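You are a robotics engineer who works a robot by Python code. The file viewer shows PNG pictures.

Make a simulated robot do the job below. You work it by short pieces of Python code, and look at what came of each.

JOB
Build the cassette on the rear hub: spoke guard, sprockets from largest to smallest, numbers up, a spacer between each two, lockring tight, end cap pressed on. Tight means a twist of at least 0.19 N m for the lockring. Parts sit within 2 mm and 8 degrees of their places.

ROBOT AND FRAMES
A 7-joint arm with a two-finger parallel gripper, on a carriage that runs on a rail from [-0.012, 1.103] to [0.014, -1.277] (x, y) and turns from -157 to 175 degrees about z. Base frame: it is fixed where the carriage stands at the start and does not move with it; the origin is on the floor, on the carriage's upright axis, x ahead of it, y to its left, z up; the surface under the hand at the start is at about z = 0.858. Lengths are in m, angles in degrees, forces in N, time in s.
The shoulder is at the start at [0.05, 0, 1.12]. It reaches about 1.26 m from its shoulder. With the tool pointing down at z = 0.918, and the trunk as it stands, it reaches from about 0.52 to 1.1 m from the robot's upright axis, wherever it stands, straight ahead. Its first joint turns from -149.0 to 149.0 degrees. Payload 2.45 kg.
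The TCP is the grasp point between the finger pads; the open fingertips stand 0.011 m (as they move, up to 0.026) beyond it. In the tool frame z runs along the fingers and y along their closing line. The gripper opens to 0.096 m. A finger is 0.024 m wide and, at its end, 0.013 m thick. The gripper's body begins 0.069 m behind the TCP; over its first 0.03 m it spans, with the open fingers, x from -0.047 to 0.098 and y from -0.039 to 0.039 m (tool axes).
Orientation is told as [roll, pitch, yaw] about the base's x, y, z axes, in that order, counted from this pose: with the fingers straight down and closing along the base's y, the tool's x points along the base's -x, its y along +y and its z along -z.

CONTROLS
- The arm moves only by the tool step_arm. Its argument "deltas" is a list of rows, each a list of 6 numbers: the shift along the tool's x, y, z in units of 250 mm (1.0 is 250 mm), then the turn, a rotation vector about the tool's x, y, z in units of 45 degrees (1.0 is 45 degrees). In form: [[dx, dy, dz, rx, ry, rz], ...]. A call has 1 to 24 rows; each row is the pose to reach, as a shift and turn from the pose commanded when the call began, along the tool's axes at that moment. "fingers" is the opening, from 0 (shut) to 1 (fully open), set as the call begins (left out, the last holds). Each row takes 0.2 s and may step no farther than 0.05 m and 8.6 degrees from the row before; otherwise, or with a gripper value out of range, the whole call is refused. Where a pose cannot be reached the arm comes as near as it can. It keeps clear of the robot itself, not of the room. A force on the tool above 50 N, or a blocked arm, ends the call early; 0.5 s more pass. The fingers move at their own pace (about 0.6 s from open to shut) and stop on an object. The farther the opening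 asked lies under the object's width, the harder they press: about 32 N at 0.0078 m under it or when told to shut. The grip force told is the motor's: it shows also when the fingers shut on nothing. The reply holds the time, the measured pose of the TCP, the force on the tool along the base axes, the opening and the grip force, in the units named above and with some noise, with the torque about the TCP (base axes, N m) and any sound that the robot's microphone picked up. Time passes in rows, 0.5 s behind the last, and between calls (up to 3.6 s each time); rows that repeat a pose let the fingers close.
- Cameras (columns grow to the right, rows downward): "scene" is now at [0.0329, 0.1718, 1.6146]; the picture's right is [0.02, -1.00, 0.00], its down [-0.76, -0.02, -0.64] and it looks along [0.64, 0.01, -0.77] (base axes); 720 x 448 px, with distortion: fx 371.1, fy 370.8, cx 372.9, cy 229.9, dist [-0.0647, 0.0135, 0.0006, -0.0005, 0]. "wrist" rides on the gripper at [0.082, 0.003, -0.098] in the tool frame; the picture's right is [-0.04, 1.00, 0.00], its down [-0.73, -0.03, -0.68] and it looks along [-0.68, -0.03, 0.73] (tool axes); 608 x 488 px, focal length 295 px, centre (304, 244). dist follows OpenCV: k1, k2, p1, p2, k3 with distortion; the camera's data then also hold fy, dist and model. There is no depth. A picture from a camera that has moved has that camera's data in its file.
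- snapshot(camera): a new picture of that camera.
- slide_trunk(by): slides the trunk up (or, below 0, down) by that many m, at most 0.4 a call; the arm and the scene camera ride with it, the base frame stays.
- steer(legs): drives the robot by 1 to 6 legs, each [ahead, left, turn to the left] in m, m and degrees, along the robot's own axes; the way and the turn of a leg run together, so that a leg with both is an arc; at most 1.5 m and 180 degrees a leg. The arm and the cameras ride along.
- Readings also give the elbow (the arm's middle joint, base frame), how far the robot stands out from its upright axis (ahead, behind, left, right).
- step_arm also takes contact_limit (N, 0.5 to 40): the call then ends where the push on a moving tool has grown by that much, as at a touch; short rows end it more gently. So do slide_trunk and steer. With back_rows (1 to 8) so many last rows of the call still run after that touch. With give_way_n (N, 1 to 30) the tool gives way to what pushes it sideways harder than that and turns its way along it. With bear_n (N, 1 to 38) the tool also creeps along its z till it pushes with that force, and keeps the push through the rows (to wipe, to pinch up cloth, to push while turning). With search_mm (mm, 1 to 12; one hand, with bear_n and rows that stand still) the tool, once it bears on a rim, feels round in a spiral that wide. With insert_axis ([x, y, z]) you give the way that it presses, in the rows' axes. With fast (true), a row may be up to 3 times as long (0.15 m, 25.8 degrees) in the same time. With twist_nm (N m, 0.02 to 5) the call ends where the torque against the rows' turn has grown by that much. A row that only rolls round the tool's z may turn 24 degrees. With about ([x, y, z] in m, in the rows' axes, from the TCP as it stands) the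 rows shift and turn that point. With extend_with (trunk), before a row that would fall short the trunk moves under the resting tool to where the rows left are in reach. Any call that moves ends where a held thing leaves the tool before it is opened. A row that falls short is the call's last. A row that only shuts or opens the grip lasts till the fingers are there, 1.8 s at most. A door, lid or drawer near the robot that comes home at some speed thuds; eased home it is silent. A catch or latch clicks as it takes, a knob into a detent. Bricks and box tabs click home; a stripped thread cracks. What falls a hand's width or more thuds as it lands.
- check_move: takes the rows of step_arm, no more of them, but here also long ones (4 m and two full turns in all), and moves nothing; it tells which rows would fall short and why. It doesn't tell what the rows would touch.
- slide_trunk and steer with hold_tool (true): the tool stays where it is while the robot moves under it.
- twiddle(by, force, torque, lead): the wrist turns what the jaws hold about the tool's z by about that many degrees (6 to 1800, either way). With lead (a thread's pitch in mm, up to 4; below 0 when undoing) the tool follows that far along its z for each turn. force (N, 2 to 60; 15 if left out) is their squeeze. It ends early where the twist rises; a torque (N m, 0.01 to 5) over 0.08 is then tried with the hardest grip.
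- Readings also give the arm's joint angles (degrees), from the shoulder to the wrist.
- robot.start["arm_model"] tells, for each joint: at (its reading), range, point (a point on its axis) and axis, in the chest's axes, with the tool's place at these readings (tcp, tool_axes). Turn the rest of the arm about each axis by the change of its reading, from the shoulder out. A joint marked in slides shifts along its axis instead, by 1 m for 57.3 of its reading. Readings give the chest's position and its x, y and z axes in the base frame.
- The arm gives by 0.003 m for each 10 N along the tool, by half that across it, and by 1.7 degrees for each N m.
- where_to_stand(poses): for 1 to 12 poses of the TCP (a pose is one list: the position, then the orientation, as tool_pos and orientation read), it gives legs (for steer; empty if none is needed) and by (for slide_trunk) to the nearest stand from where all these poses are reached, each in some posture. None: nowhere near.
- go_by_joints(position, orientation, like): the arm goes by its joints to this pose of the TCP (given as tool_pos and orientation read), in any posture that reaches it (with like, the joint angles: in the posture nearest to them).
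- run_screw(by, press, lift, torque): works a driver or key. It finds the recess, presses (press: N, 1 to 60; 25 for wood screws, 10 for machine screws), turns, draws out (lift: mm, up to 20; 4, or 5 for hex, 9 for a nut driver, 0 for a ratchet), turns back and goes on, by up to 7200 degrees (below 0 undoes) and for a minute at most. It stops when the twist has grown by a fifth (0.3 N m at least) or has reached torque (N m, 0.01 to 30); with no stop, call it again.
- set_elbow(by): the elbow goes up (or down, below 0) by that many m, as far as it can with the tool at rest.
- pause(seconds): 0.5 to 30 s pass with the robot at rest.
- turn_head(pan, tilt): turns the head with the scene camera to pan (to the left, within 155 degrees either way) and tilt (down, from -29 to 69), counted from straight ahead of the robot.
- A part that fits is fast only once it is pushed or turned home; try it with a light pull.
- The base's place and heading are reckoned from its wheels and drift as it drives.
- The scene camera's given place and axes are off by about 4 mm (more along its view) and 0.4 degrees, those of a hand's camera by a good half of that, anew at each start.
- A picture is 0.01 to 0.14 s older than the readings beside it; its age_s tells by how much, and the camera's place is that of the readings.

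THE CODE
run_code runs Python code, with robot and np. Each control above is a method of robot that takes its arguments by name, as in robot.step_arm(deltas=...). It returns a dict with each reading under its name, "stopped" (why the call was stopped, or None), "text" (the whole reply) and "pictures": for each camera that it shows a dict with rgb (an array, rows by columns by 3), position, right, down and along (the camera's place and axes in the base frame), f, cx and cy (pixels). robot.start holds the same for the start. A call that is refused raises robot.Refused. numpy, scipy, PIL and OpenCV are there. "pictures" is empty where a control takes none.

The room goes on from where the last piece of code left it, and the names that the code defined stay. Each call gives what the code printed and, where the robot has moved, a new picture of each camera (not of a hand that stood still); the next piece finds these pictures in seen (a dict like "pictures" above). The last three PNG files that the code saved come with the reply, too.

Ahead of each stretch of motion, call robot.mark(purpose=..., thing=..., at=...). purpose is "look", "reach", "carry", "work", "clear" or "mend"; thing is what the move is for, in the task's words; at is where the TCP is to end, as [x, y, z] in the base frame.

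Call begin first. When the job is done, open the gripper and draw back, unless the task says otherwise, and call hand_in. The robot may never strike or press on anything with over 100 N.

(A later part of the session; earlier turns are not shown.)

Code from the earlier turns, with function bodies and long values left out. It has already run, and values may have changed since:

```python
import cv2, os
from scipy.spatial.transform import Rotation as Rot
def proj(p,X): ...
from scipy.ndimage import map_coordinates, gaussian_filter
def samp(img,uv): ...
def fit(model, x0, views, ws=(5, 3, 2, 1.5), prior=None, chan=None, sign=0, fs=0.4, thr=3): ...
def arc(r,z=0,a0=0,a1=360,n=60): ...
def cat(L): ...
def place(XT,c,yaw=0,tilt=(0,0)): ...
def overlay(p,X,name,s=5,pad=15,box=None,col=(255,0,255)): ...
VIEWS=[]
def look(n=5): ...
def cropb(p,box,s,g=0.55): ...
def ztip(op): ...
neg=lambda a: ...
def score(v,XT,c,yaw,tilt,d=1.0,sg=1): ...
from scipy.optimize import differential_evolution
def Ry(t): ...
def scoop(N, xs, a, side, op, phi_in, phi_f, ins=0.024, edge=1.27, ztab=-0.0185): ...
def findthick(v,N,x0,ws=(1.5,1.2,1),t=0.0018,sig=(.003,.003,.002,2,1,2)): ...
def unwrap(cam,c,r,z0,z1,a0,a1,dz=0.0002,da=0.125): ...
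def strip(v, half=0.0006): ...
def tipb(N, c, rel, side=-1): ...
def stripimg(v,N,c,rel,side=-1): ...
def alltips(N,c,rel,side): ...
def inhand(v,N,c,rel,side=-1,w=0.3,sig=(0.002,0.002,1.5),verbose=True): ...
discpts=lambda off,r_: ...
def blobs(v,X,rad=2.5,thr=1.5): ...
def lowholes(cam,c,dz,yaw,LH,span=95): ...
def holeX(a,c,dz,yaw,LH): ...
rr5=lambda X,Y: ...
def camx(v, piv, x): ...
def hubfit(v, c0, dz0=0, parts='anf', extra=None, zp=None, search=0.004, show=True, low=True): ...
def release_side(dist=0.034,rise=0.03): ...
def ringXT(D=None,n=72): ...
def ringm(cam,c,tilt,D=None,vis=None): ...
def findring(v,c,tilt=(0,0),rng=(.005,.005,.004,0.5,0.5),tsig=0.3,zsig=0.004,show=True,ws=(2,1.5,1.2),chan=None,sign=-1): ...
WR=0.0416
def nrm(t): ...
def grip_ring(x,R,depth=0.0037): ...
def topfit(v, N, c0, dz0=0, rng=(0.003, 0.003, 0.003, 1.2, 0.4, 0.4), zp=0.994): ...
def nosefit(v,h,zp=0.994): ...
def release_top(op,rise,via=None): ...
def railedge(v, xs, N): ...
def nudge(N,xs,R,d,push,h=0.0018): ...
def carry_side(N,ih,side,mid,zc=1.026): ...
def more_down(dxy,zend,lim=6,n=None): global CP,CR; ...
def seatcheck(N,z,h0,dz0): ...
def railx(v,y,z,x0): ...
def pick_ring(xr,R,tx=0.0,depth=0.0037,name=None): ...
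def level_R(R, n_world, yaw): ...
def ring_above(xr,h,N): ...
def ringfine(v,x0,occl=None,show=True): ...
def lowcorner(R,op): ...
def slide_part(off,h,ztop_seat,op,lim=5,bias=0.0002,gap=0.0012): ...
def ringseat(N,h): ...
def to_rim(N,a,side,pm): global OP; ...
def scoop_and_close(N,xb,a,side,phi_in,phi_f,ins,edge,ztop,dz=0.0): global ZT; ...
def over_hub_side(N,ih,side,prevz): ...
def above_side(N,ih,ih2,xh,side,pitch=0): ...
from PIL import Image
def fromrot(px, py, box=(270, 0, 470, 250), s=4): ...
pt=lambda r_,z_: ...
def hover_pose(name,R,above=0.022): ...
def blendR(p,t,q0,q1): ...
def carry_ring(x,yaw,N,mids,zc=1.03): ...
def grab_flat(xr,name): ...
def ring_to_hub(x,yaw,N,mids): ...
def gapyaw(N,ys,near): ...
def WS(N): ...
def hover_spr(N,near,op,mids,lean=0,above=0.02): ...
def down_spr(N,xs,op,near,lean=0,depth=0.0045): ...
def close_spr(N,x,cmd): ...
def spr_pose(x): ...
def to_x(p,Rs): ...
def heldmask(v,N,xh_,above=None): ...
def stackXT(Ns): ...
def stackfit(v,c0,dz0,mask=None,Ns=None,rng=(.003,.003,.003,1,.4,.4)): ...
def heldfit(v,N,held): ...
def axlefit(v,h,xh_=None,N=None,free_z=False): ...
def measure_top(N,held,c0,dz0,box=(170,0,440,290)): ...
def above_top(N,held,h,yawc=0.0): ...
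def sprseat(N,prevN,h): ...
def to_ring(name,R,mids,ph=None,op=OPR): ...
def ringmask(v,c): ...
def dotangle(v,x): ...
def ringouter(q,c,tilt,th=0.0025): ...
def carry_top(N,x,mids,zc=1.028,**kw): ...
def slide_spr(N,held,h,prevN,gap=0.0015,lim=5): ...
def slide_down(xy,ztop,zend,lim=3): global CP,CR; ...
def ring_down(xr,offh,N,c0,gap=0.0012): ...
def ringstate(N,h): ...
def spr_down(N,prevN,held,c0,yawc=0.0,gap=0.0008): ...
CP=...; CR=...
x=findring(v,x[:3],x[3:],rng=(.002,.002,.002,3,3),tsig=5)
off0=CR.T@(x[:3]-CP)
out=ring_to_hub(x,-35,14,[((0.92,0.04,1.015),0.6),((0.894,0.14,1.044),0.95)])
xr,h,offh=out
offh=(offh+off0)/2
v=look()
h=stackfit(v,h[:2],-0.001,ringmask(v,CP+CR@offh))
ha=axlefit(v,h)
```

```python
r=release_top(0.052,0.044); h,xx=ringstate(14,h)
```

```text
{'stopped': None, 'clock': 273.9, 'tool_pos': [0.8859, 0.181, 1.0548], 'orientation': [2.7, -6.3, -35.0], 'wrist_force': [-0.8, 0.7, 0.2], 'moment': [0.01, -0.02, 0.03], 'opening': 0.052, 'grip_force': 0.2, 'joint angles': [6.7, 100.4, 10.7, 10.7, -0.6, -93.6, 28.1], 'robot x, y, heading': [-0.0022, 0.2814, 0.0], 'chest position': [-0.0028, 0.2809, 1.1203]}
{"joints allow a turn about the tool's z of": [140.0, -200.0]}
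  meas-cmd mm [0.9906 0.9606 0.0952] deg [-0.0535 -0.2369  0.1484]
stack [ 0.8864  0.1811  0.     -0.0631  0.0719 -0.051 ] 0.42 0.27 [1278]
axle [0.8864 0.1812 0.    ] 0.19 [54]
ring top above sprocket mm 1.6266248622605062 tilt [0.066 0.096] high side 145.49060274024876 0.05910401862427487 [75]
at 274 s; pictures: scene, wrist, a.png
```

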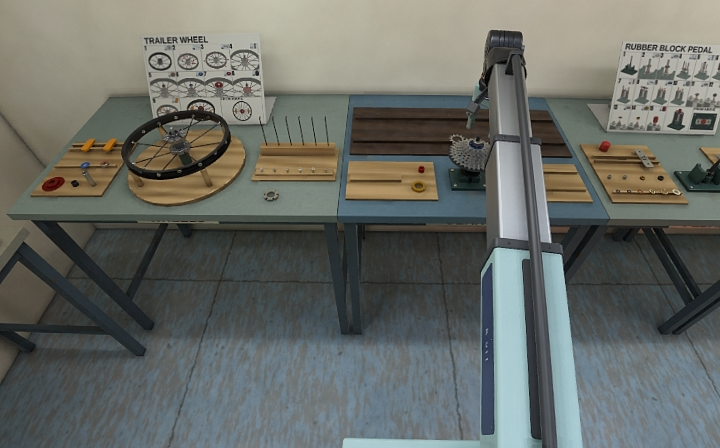

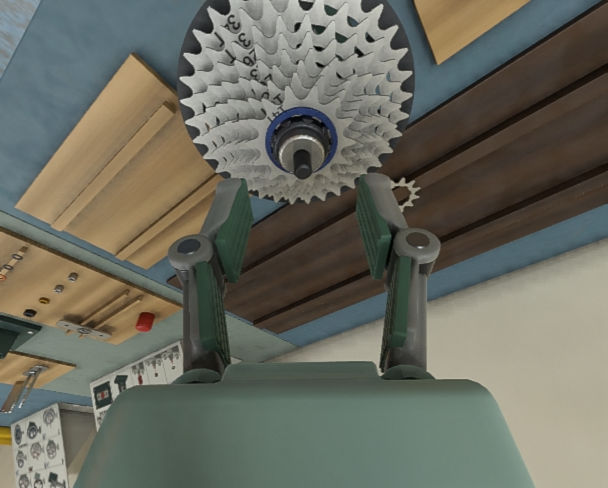

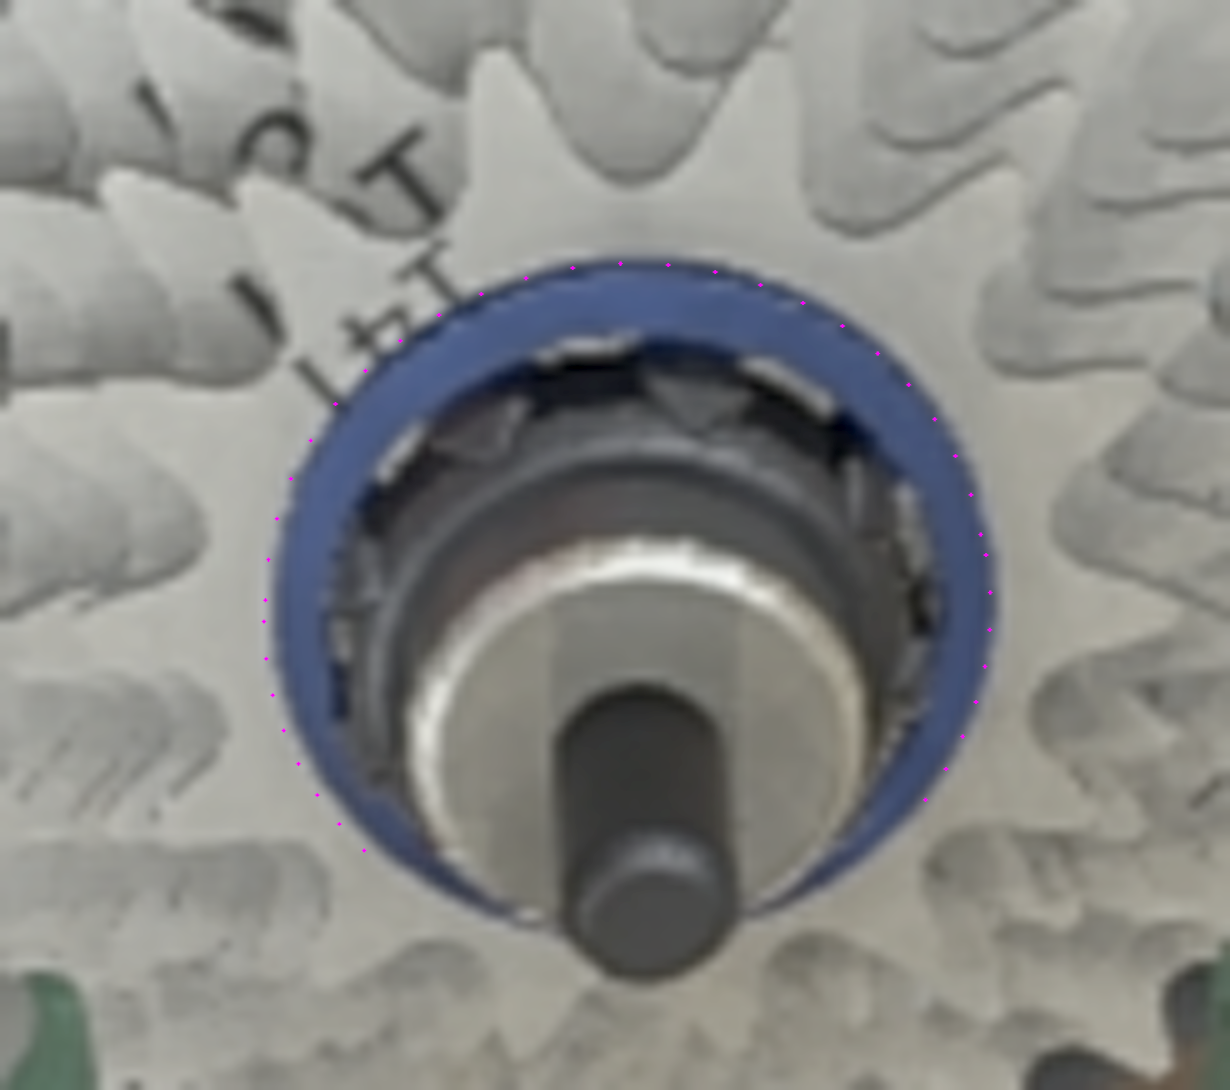

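```python
print(WS(12))
xs=hover_spr(12,-54,0.066,[((0.95,0.186,1.055),0.3),((1.055,0.193,0.97),0.85)])
if xs is not None:
    v=VIEWS[-1]; print(dotangle(v,xs))
    for dy in (-0.038,0.038): print([(round((a-xs[0])*1000,1),b) for a,b in railx(v,xs[1]+dy,xs[2]-0.0018,xs[0])])
```

```text
0.054714314142856345
-54.35055316050847 8 [(('finger', 12), np.float64(20.6), 8), (('finger', 'axle'), np.float64(21.1), 1.3), (('finger', 'nearrail'), np.float64(23.2), 8), (('finger', 's34'), np.float64(28.7), 4.7)]
{'stopped': None, 'clock': 276.1, 'tool_pos': [1.0716, 0.1969, 0.9147], 'orientation': [0.1, -0.2, -54.3], 'wrist_force': [-0.2, -0.2, -0.2], 'moment': [0.02, -0.03, 0.0], 'opening': 0.0658, 'grip_force': 0.0, 'joint angles': [4.7, 90.6, 16.2, 16.3, 0.0, -90.4, 49.7], 'robot x, y, heading': [-0.0021, 0.2814, 0.0], 'chest position': [-0.0029, 0.2808, 1.1203]}
{"joints allow a turn about the tool's z of": [120.0, -220.0]}
  meas-cmd mm [0.5417 2.2229 2.6025] deg [-0.1041 -0.1979  0.0507]
12 [  1.0705   0.1921   0.8687 -24.2971   0.0804   0.2667] score 0.95 res 0.2 [162]
(np.float64(54.3), np.float64(4.0), np.float64(0.018))
[(np.float64(-11.9), -1.3), (np.float64(-9.5), 3.1), (np.float64(10.3), -1.0)]
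[(np.float64(-12.9), -1.4), (np.float64(-10.4), 2.9), (np.float64(9.4), -2.1), (np.float64(10.8), 0.3)]
at 276 s; pictures: scene, wrist, a.png
```

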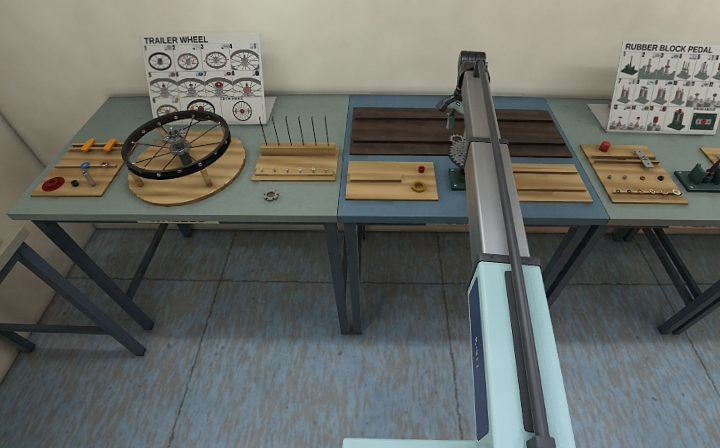

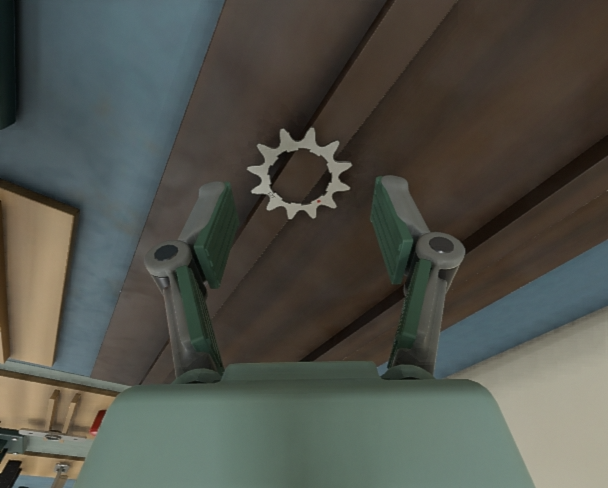

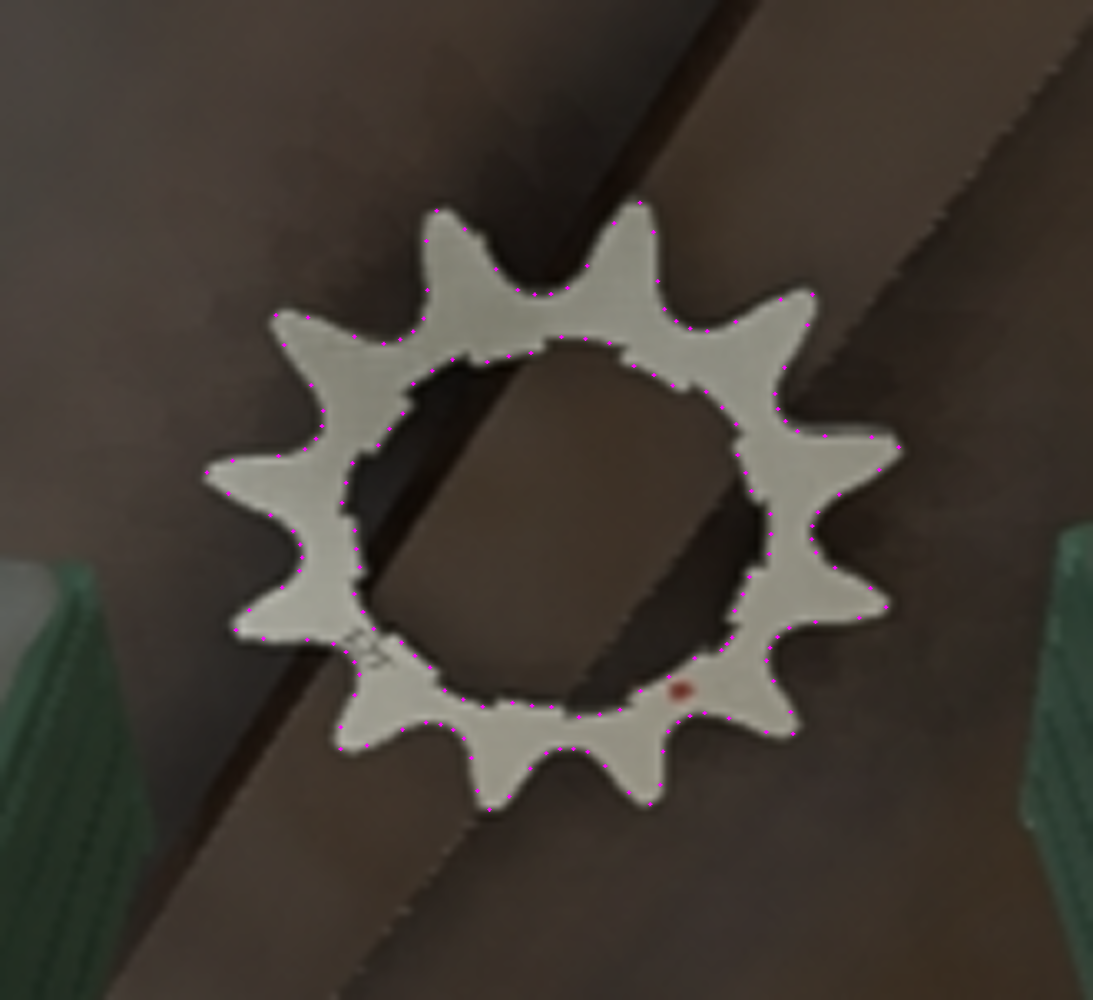

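```python
x,t=down_spr(12,xs,0.066,-54,depth=0.0022)
if abs(t[0])<0.002 and abs(t[1])<0.002 and 0.0019<ztip(WS(12))-t[2]<0.0037: x=close_spr(12,x,WS(12)-0.0085)
```

```text
[(('finger', 'nearrail'), np.float64(7.3), 4.7), (('finger', 'boards'), np.float64(10.3), 5), (('finger', 'table'), np.float64(15.8), 5)]
{'stopped': None, 'clock': 277.7, 'tool_pos': [1.0725, 0.1921, 0.8901], 'orientation': [0.2, -0.1, -54.3], 'wrist_force': [0.3, 0.3, -1.0], 'moment': [-0.02, -0.01, 0.0], 'opening': 0.0658, 'grip_force': 0.0, 'joint angles': [4.9, 89.3, 16.3, 16.3, 0.0, -89.1, 49.3], 'robot x, y, heading': [-0.0022, 0.2814, 0.0], 'chest position': [-0.0029, 0.2809, 1.1203]}
{"joints allow a turn about the tool's z of": [120.0, -220.0]}
  meas-cmd mm [2.0422 0.046  1.3687] deg [ 0.0355 -0.2208 -0.0027]
12 [  1.0691   0.1928   0.8693 -24.3296  -0.089    0.1067] score 0.92 res 0.2 [162]
mid in tool [ 0.0014 -0.0007  0.0203] depth mm 2.850235214355259
{'stopped': None, 'clock': 278.2, 'tool_pos': [1.0724, 0.192, 0.8902], 'orientation': [0.2, -0.1, -54.3], 'wrist_force': [0.6, -0.6, -0.2], 'moment': [-0.02, 0.0, -0.01], 'opening': 0.0541, 'grip_force': 22.6, 'joint angles': [4.9, 89.3, 16.3, 16.3, 0.0, -89.1, 49.3], 'robot x, y, heading': [-0.0022, 0.2814, 0.0], 'chest position': [-0.0029, 0.2809, 1.1203]}
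{'mean force': [-0.13, -0.02, -0.15], "joints allow a turn about the tool's z of": [120.0, -220.0]}
  meas-cmd mm [ 1.9422 -0.054   1.4687] deg [ 0.0355 -0.2208 -0.0027]
12 [  1.0697   0.1932   0.8696 -24.7934  -0.0555  -0.1476] score 0.87 res 0.21 [150]
top in tool [0.0013 0.     0.0192] depth mm 3.216956414731237
at 278 s; pictures: scene, wrist, a.png
```

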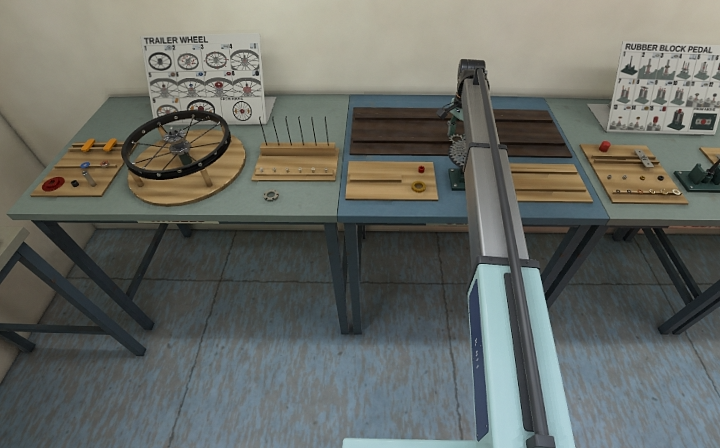

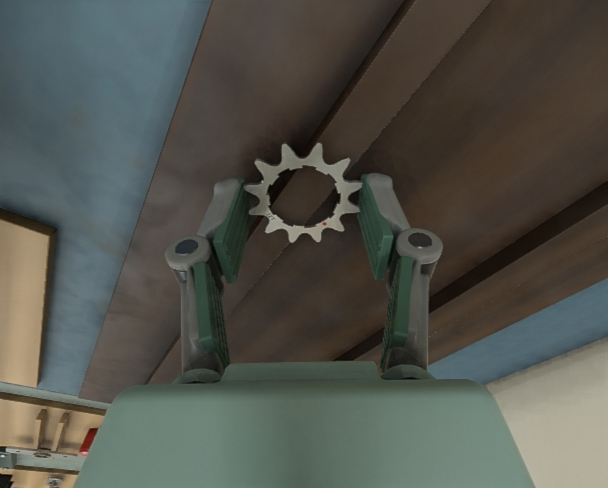

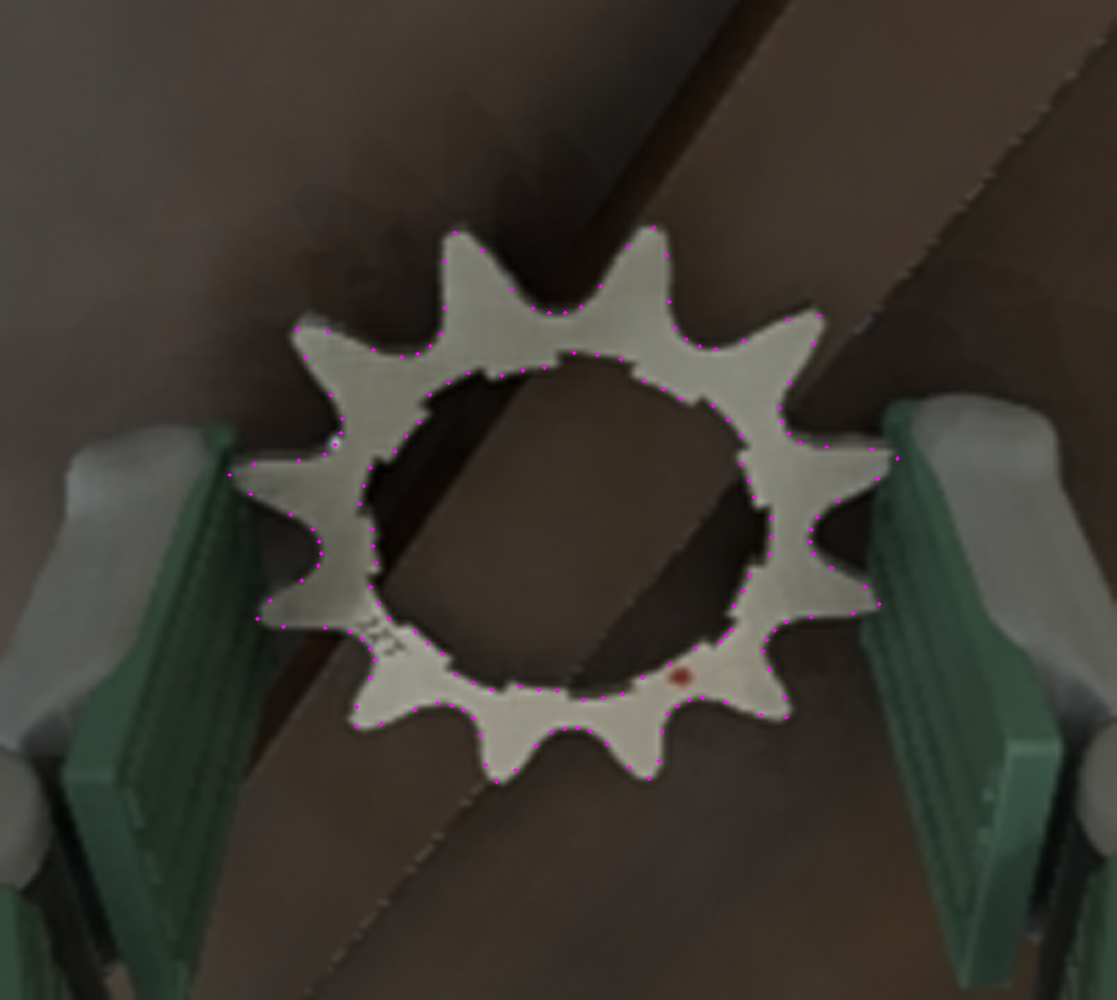

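```python
held=carry_top(12,x,[((1.02,0.19,1.0),0.5),((0.93,0.184,1.042),0.92)])
if held: h,xk,x0=measure_top(12,held,[0.885,0.181],0)
```

```text
13 [(('finger', 'axle'), np.float64(15.5), 9.7), (('held', 'axle'), np.float64(19.6), 9.7), (('finger', 'hub'), np.float64(25.9), 11), (('held', 'hub'), np.float64(29.7), 11)] [  -0.0874    0.1312 -119.0038]
{'stopped': None, 'clock': 281.4, 'tool_pos': [0.8868, 0.1807, 1.0472], 'orientation': [0.1, 0.1, -118.8], 'wrist_force': [-0.1, -0.5, -0.3], 'moment': [-0.02, 0.04, 0.02], 'opening': 0.0541, 'grip_force': 28.8, 'joint angles': [6.8, 99.7, 11.4, 11.4, 0.1, -99.7, 112.0], 'robot x, y, heading': [-0.0022, 0.2814, 0.0], 'chest position': [-0.0028, 0.2809, 1.1203]}
{"joints allow a turn about the tool's z of": [60.0, -280.0]}
  meas-cmd mm [1.7771 0.88   0.0436] deg [-0.1179 -0.149   0.2035]
held [  0.8856   0.1811   1.028  -89.5841   0.007    0.0323] 0.18 [147] shift in tool mm [ 0.0464 -0.128   0.0442] deg [-0.0841  0.007   0.0323]
stack [ 0.8844  0.1802 -0.0011  0.0206  0.0333 -0.1465] 0.38 0.26 [871]
axle [ 0.8843  0.1804 -0.0011] 0.18 [39]
d mm [-1.306  -0.7264] yaw err -0.06237312990599264
at 281 s; pictures: scene, wrist, a.png
```

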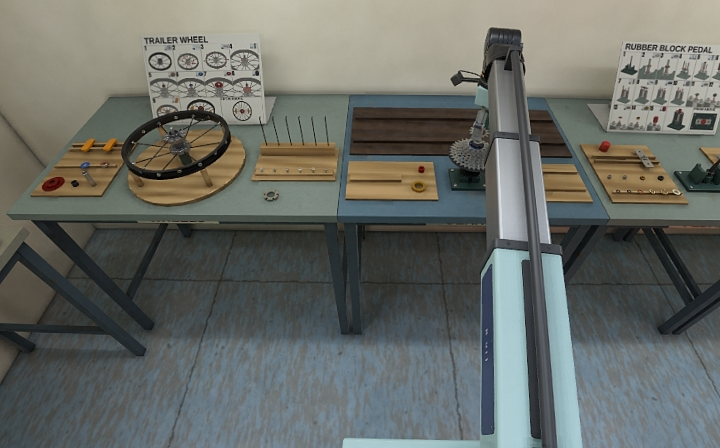

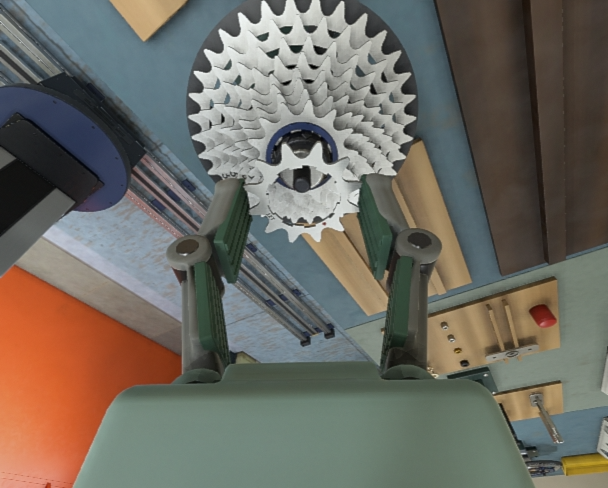

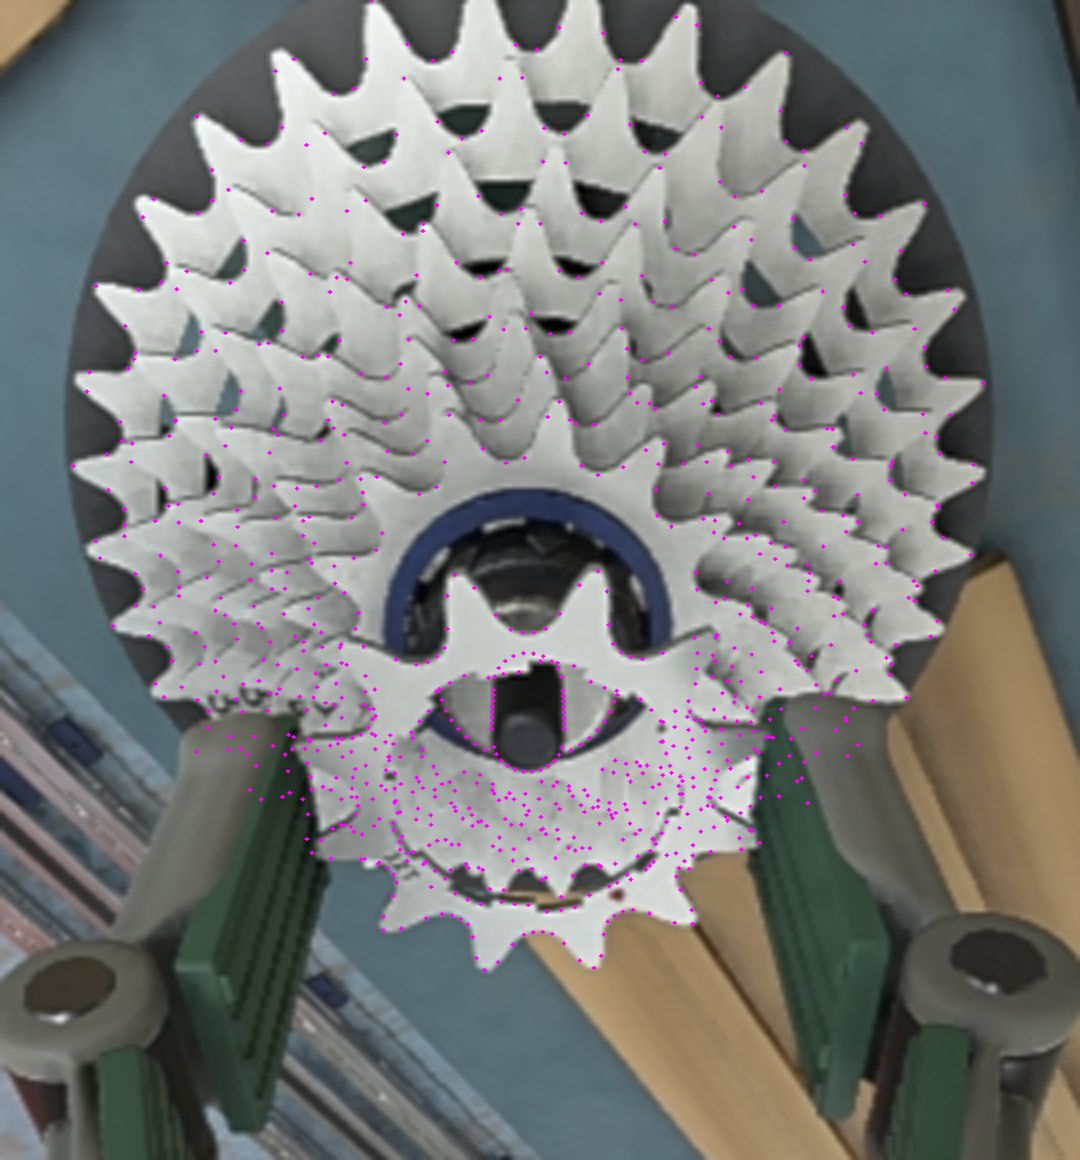

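```python
h,r=spr_down(12,14,held,np.array([0.8840,0.1806]),-0.05,gap=0.0006)
```

```text
{'stopped': None, 'clock': 282.7, 'tool_pos': [0.8839, 0.1794, 1.0184], 'orientation': [0.1, 0.1, -118.7], 'wrist_force': [-0.8, -0.2, -0.7], 'moment': [-0.02, 0.0, 0.01], 'opening': 0.0541, 'grip_force': 28.2, 'joint angles': [6.9, 97.7, 11.2, 11.2, 0.1, -97.7, 111.8], 'robot x, y, heading': [-0.0022, 0.2814, 0.0], 'chest position': [-0.0028, 0.2809, 1.1203]}
{"joints allow a turn about the tool's z of": [60.0, -280.0]}
  meas-cmd mm [ 0.5781 -0.0206  1.4436] deg [-0.1178 -0.1491  0.3535]
held [  0.8838   0.1806   0.9976 -89.5903  -0.0546   0.2297] 0.21 [142] shift in tool mm [-0.0998 -0.1402  0.2203] deg [-0.0403 -0.0546  0.2297]
stack [ 0.8848  0.1809 -0.0017  0.022   0.0195 -0.2486] 0.34 0.26 [772]
axle [ 0.8846  0.181  -0.0017] 0.17 [53]
d mm [0.7168 0.3984] yaw err -0.15829397072592144
{'stopped': None, 'clock': 284.0, 'tool_pos': [0.8846, 0.1796, 1.0104], 'orientation': [0.1, 0.1, -118.7], 'wrist_force': [-0.3, 1.3, 2.1], 'moment': [0.02, 0.04, -0.01], 'opening': 0.0541, 'grip_force': 28.2, 'joint angles': [6.9, 97.2, 11.2, 11.2, 0.1, -97.1, 111.8], 'robot x, y, heading': [-0.0022, 0.2814, 0.0], 'chest position': [-0.0029, 0.2809, 1.1203]}
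{"joints allow a turn about the tool's z of": [60.0, -280.0]}
  meas-cmd mm [ 0.5614 -0.219   1.019 ] deg [-0.1178 -0.1491  0.3535]
[0.884  0.1798 1.0094] 1.0093809711852213
held [  0.8845   0.181    0.9899 -89.693   -0.0998   0.2836] 0.19 [143] shift in tool mm [-0.087  -0.0871  0.196 ] deg [-0.143  -0.0998  0.2836]
stack [ 0.8846  0.1811 -0.0012 -0.0329  0.0482 -0.2556] 0.36 0.27 [801]
axle [ 0.8844  0.1812 -0.0012] 0.17 [54]
d mm [-0.1498  0.1828] yaw err -0.062657170904302
top 0.9911030519776423 tips 0.9872084713792089
at 284 s; pictures: scene, wrist, a.png
```

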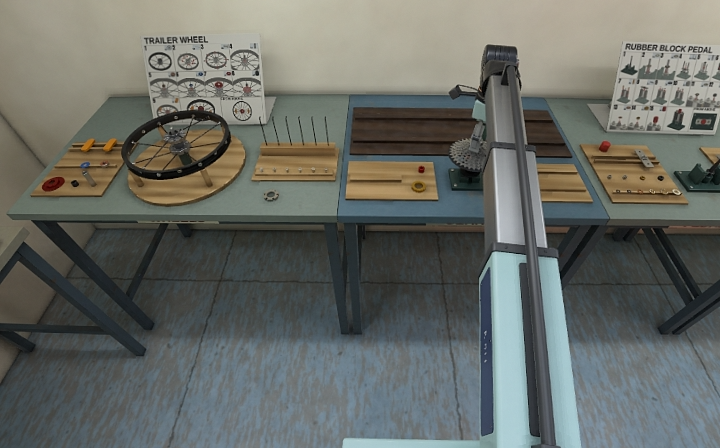

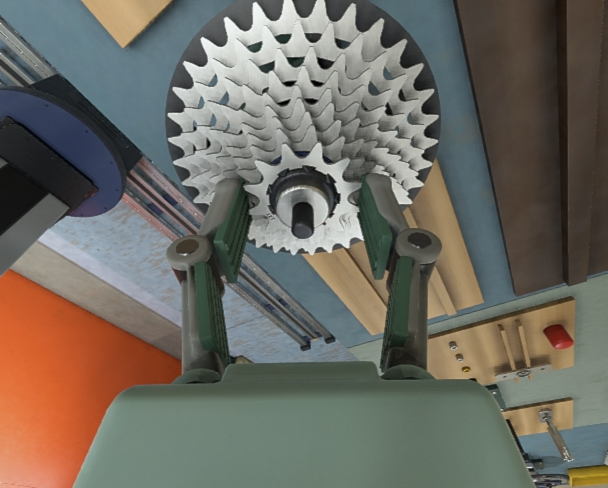

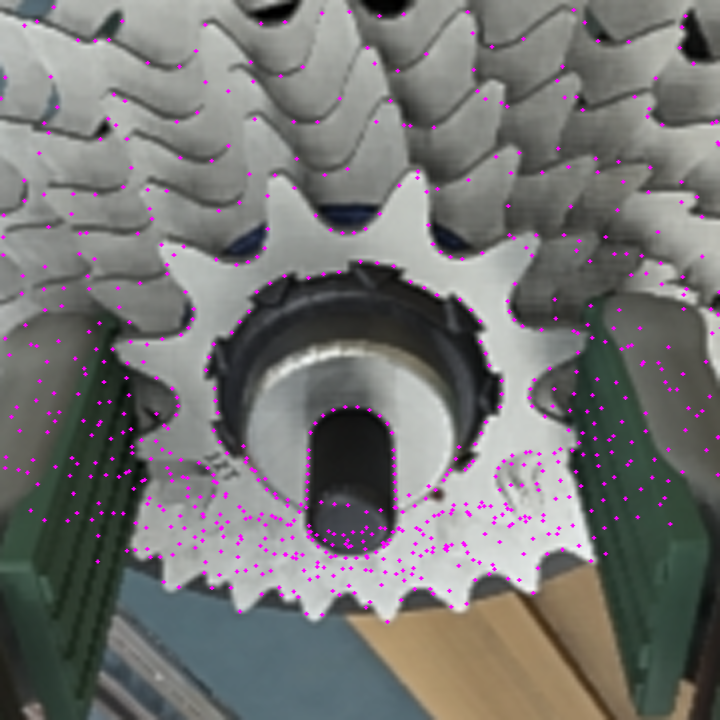

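```python
r=release_top(0.064,0.044); h=sprseat(12,14,h)
s=robot.snapshot(camera='scene')['pictures']['scene']; Image.fromarray(s['rgb'][155:205,395:445]).resize((1000,1000),Image.BICUBIC).save('b.png')
```

```text
{'stopped': None, 'clock': 285.7, 'tool_pos': [0.8847, 0.1801, 1.052], 'orientation': [0.1, 0.1, -119.1], 'wrist_force': [-0.3, -0.3, 0.7], 'moment': [0.03, -0.01, 0.03], 'opening': 0.0641, 'grip_force': 0.1, 'joint angles': [6.8, 100.0, 11.4, 11.4, 0.1, -100.0, 112.4], 'robot x, y, heading': [-0.0022, 0.2814, 0.0], 'chest position': [-0.0028, 0.2809, 1.1203]}
{"joints allow a turn about the tool's z of": [60.0, -280.0]}
  meas-cmd mm [ 0.6614  0.281  -1.381 ] deg [-0.1183 -0.1487 -0.0465]
stack [0.8844 0.1807 0.0008 0.0626 0.1591 0.2217] 0.44 0.28 [1095]
12 [  0.884    0.1806   0.9903 -89.4977  -0.0607   0.6762] score 0.72 res 0.15 [155]
seat [  0.       0.       0.9895 -89.7194] expected 0.9900737208973254 off mm [-0.3533 -0.0504] tilt [-0.1234  0.5171]
at 286 s; pictures: scene, wrist, a.png, b.png
```

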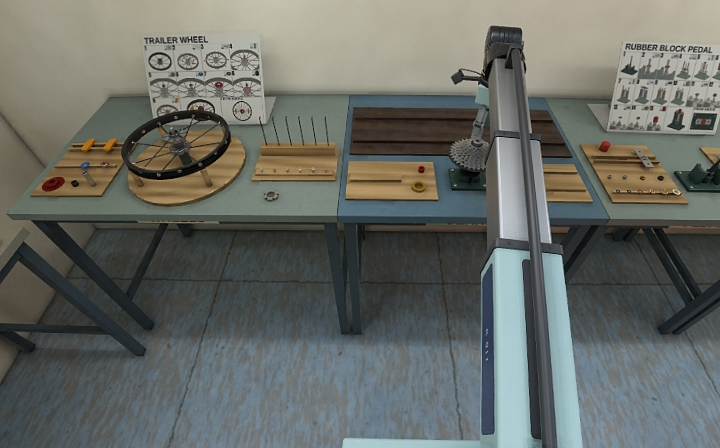

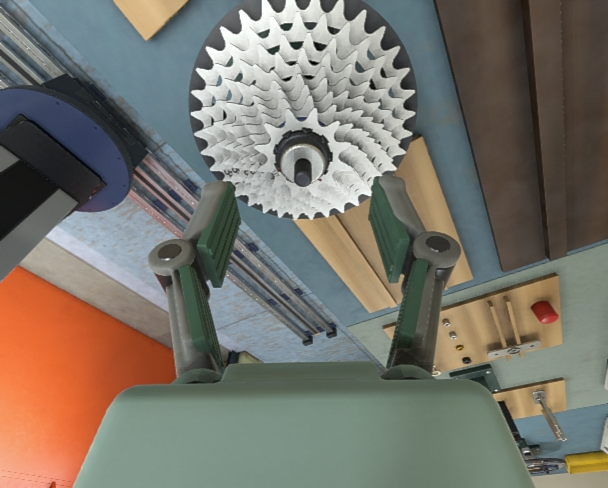

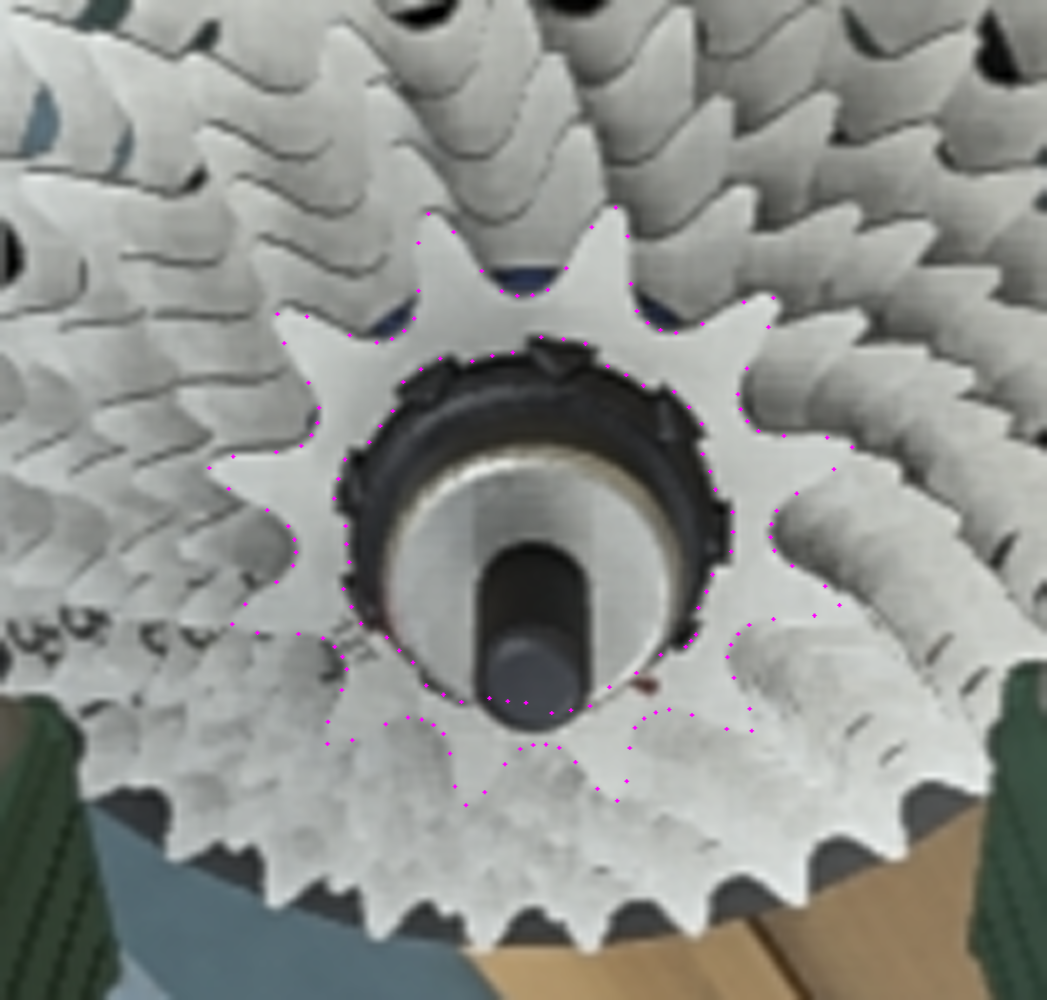

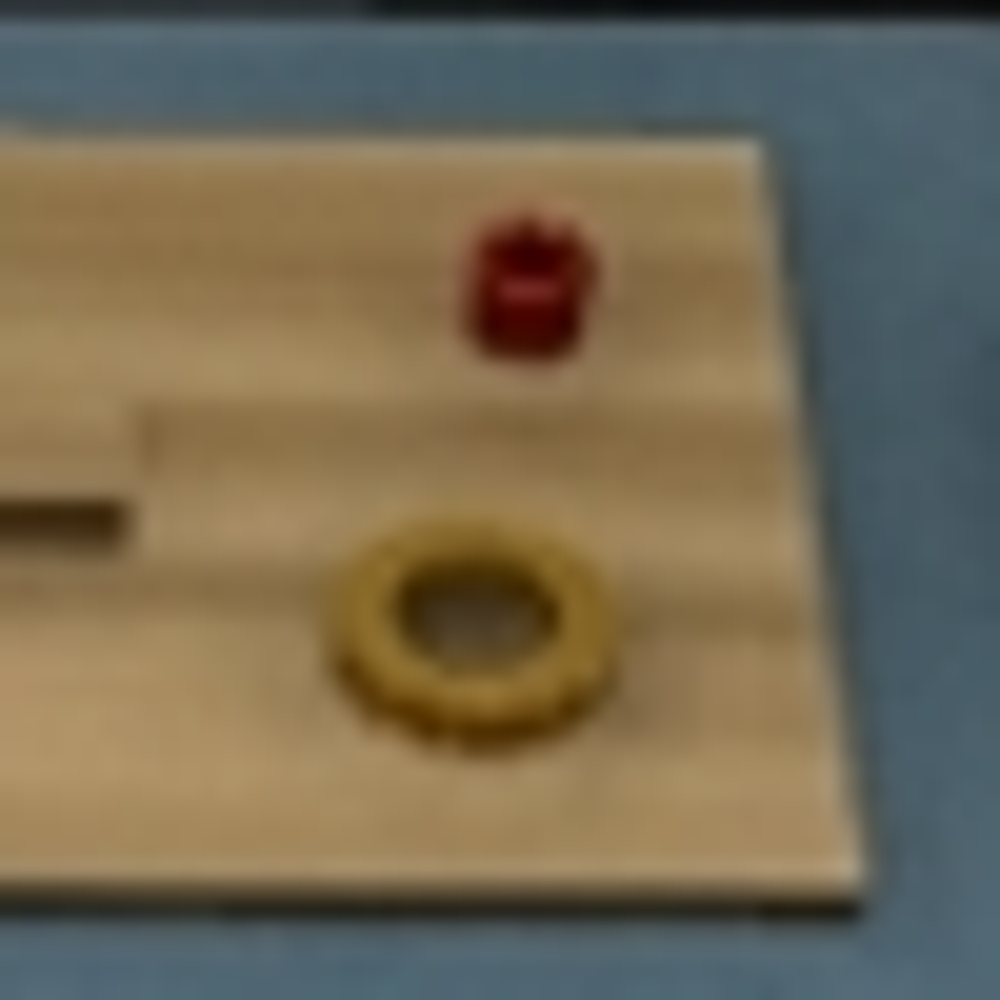

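```python
def best_views(P,k=6):
    L=[]
    for i,w in enumerate(VIEWS):
        d_=np.array(P)-w['position']
        if d_@w['along']<0.03: continue
        uv=np.ravel(proj(w,np.array([P])))
        if 15<uv[0]<593 and 15<uv[1]<470 and not (uv[1]>370 and 70<uv[0]<540): L.append((np.linalg.norm(d_),i,uv))
    L.sort(key=lambda t:t[0]); return L[:k]
def sheet(P,name,half=0.035,k=8):
    ims=[]
    for d_,i,uv in best_views(P,k):
        w=VIEWS[i]; r_=int(half*295/((np.array(P)-w['position'])@w['along']))+4
        im=cv2.getRectSubPix(w['rgb'].astype(np.uint8),(2*r_,2*r_),(float(uv[0]),float(uv[1]))); im=cv2.resize(im,(380,380),interpolation=cv2.INTER_CUBIC); cv2.putText(im,str(i),(5,20),0,0.7,(255,255,255),2); ims.append(im); print(i,round(d_,3),w['position'].round(3))
    while len(ims)%4: ims.append(np.zeros_like(ims[0]))
    Image.fromarray(np.vstack([np.hstack(ims[j:j+4]) for j in range(0,len(ims),4)])).save(name)
sheet([0.842,0.335,0.865],'a.png'); sheet([0.919,0.324,0.867],'b.png',0.02)
```

```text
17 0.193 [0.707 0.244 0.968]
18 0.223 [0.674 0.276 0.998]
0 0.272 [0.873 0.507 1.074]
40 0.277 [0.792 0.143 1.058]
39 0.296 [0.792 0.143 1.084]
38 0.322 [0.793 0.141 1.117]
41 0.326 [0.792 0.143 1.124]
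51 0.215 [0.771 0.308 1.022]
50 0.217 [0.758 0.36  1.009]
17 0.249 [0.707 0.244 0.968]
9 0.249 [0.701 0.234 0.948]
8 0.253 [0.701 0.233 0.957]
16 0.26 [0.707 0.244 0.996]
114 0.27 [0.796 0.225 1.086]
113 0.27 [0.797 0.225 1.087]
at 286 s; pictures: a.png, b.png
```

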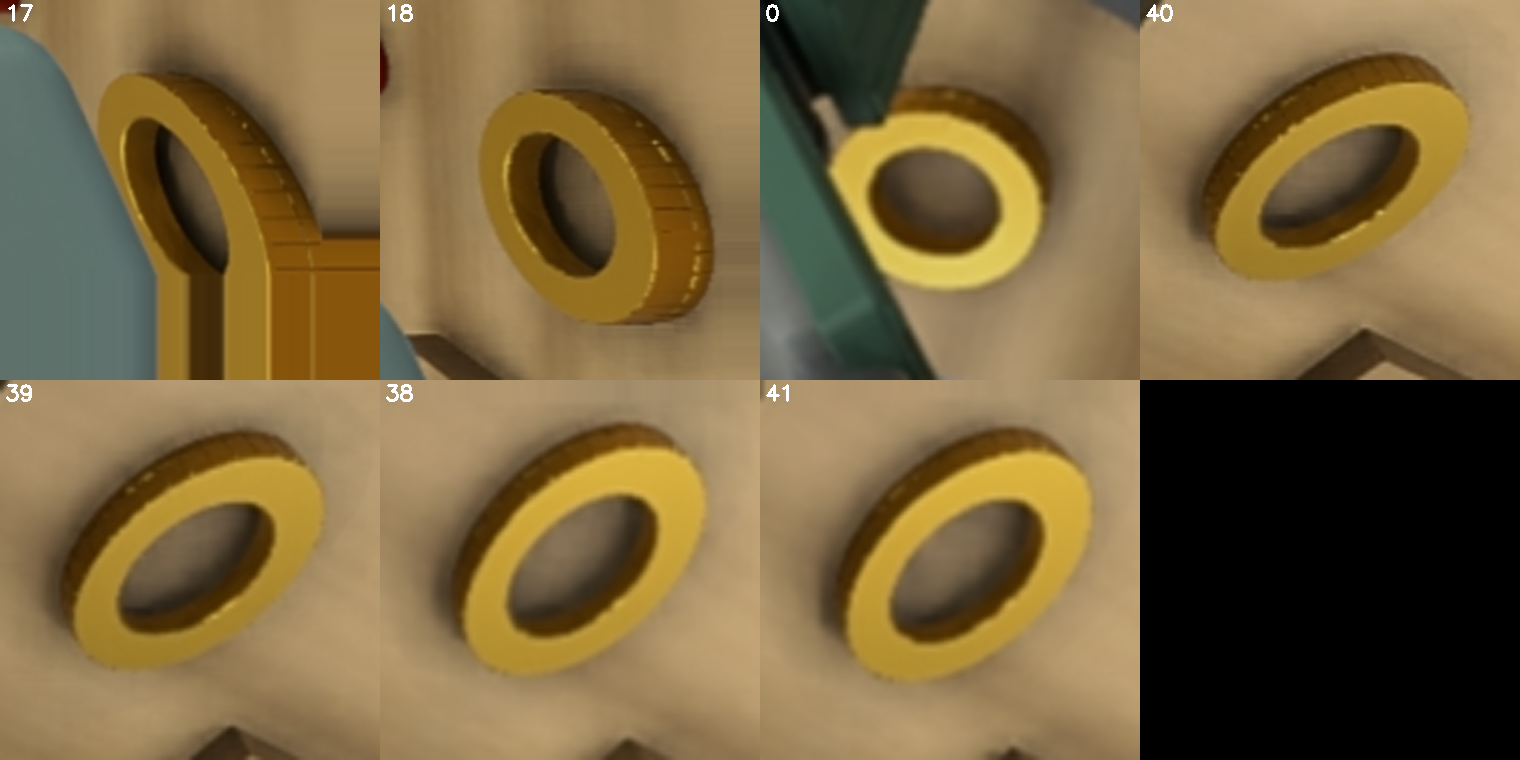

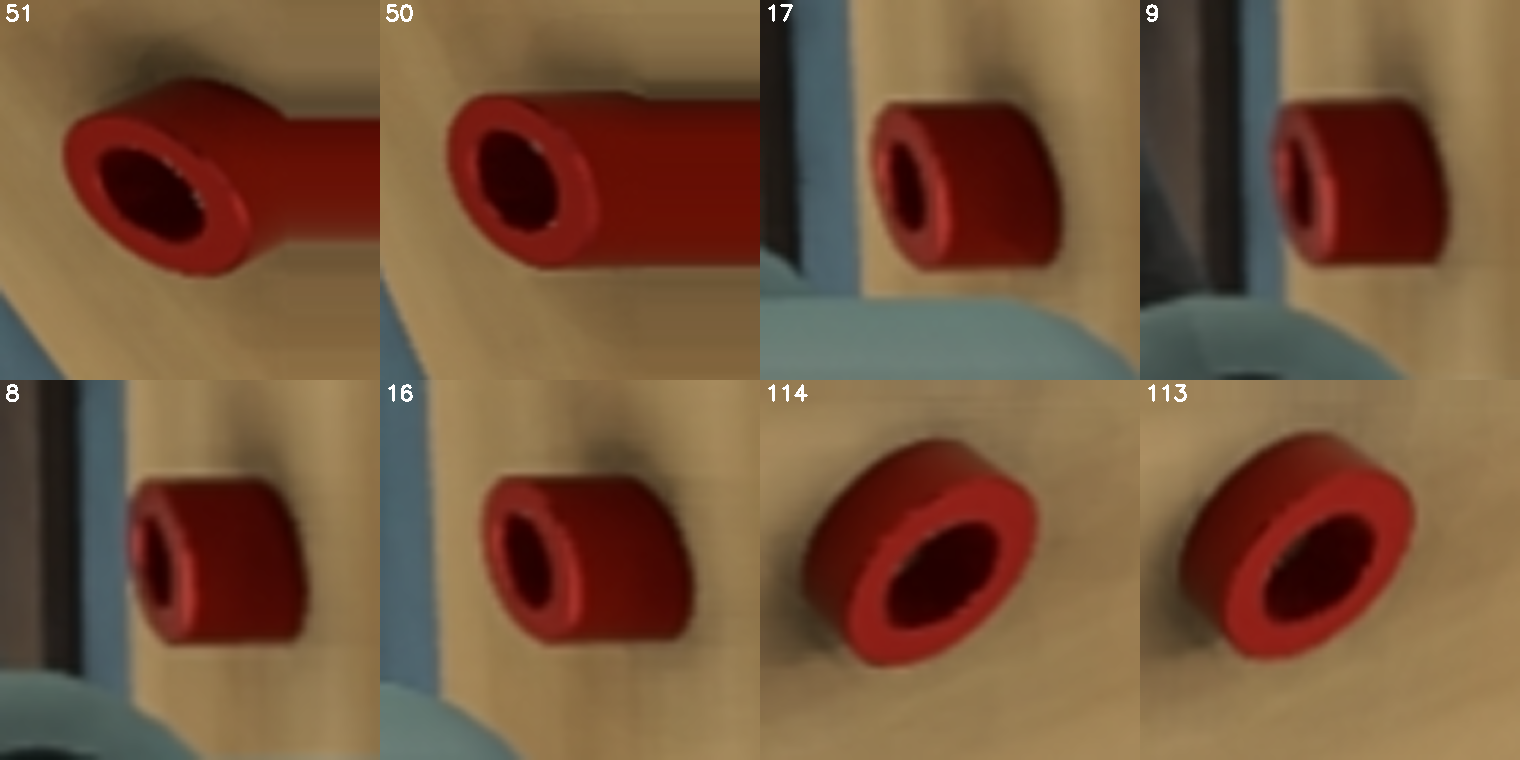

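```python
def tube(cam,c,ro,ri,ht,tilt=(0,0),hin=None,n=16):
    # c: centre of the top face
    R=Rot.from_rotvec(np.radians([tilt[0],tilt[1],0])).as_matrix(); u=R.T@(cam['position']-c); a0=np.degrees(np.arctan2(u[1],u[0])); al=np.degrees(np.arccos(min(0.99,ro/np.hypot(u[0],u[1]))))
    L=[arc(ro,0,a0+al+8,a0+360-al-8,2*n),arc(ro,0,a0-al+8,a0+al-8,n),arc(ro,-ht,a0-al+10,a0+al-10,n),neg(arc(ri,0,0,360,2*n))]
    if hin: L+=[neg(arc(ri,-hin,a0+140,a0+220,n//2))]
    return place(cat(L),c,0,tilt)
idx=[18,38,39,40,41]; Vs=[dict(VIEWS[i]) for i in idx]
for w in Vs: w.pop('_lin',None); w['mask']=None
def mod(x,i): return (Vs[i],)+tube(Vs[i],np.r_[x[:2]+x[7+2*i:9+2*i],x[2]],x[3],x[4],x[5],hin=x[6])
x0=np.r_[0.842,0.335,0.869,0.021,0.013,0.009,0.006,np.zeros(10)]
# coarse shift per view from the yellow top face
for i,w in enumerate(Vs):
    g=gaussian_filter(w['rgb'].astype(float),(0.7,0.7,0))
    def sc(d):
        X,T=tube(w,np.r_[x0[:2]+d,x0[2]],0.021,0.013,0.009); uv=proj(w,X); t=proj(w,X+T*1e-4)-uv; t/=np.linalg.norm(t,axis=1,keepdims=True); n=np.c_[t[:,1],-t[:,0]]
        return -np.tanh(np.linalg.norm(samp(g,uv+n)-samp(g,uv-n),axis=1)/40).sum()
    x0[7+2*i:9+2*i]=differential_evolution(sc,[(-.01,.01)]*2,seed=1,popsize=15,maxiter=30).x
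print(x0[7:].reshape(-1,2))
xl,e,n=fit(mod,x0,Vs,ws=(3,2,1.5,1.2),prior=lambda x:np.r_[x[7:]/0.002,(x[2]-x[5]-0.858)/0.0007]); print(xl[:7],xl[7:].reshape(-1,2),e,n)
ims=[cv2.resize(overlay(Vs[i],mod(xl,i)[1],None,8,pad=8),(700,600)) for i in(0,3)]; Image.fromarray(np.hstack(ims)).save('a.png')
```

```text
[[-0.0019  0.0017]
 [-0.0014 -0.0014]
 [-0.0008 -0.0025]
 [-0.0014 -0.0029]
 [-0.0011  0.0002]]
[0.8403 0.3326 0.87   0.0203 0.0127 0.0094 0.0063] [[-0.0015  0.0036]
 [-0.0001  0.0004]
 [ 0.0006 -0.0009]
 [-0.0001 -0.0013]
 [ 0.0002  0.0021]] 0.1550176624493193 [104, 104, 104, 104, 103]
at 286 s; pictures: a.png
```

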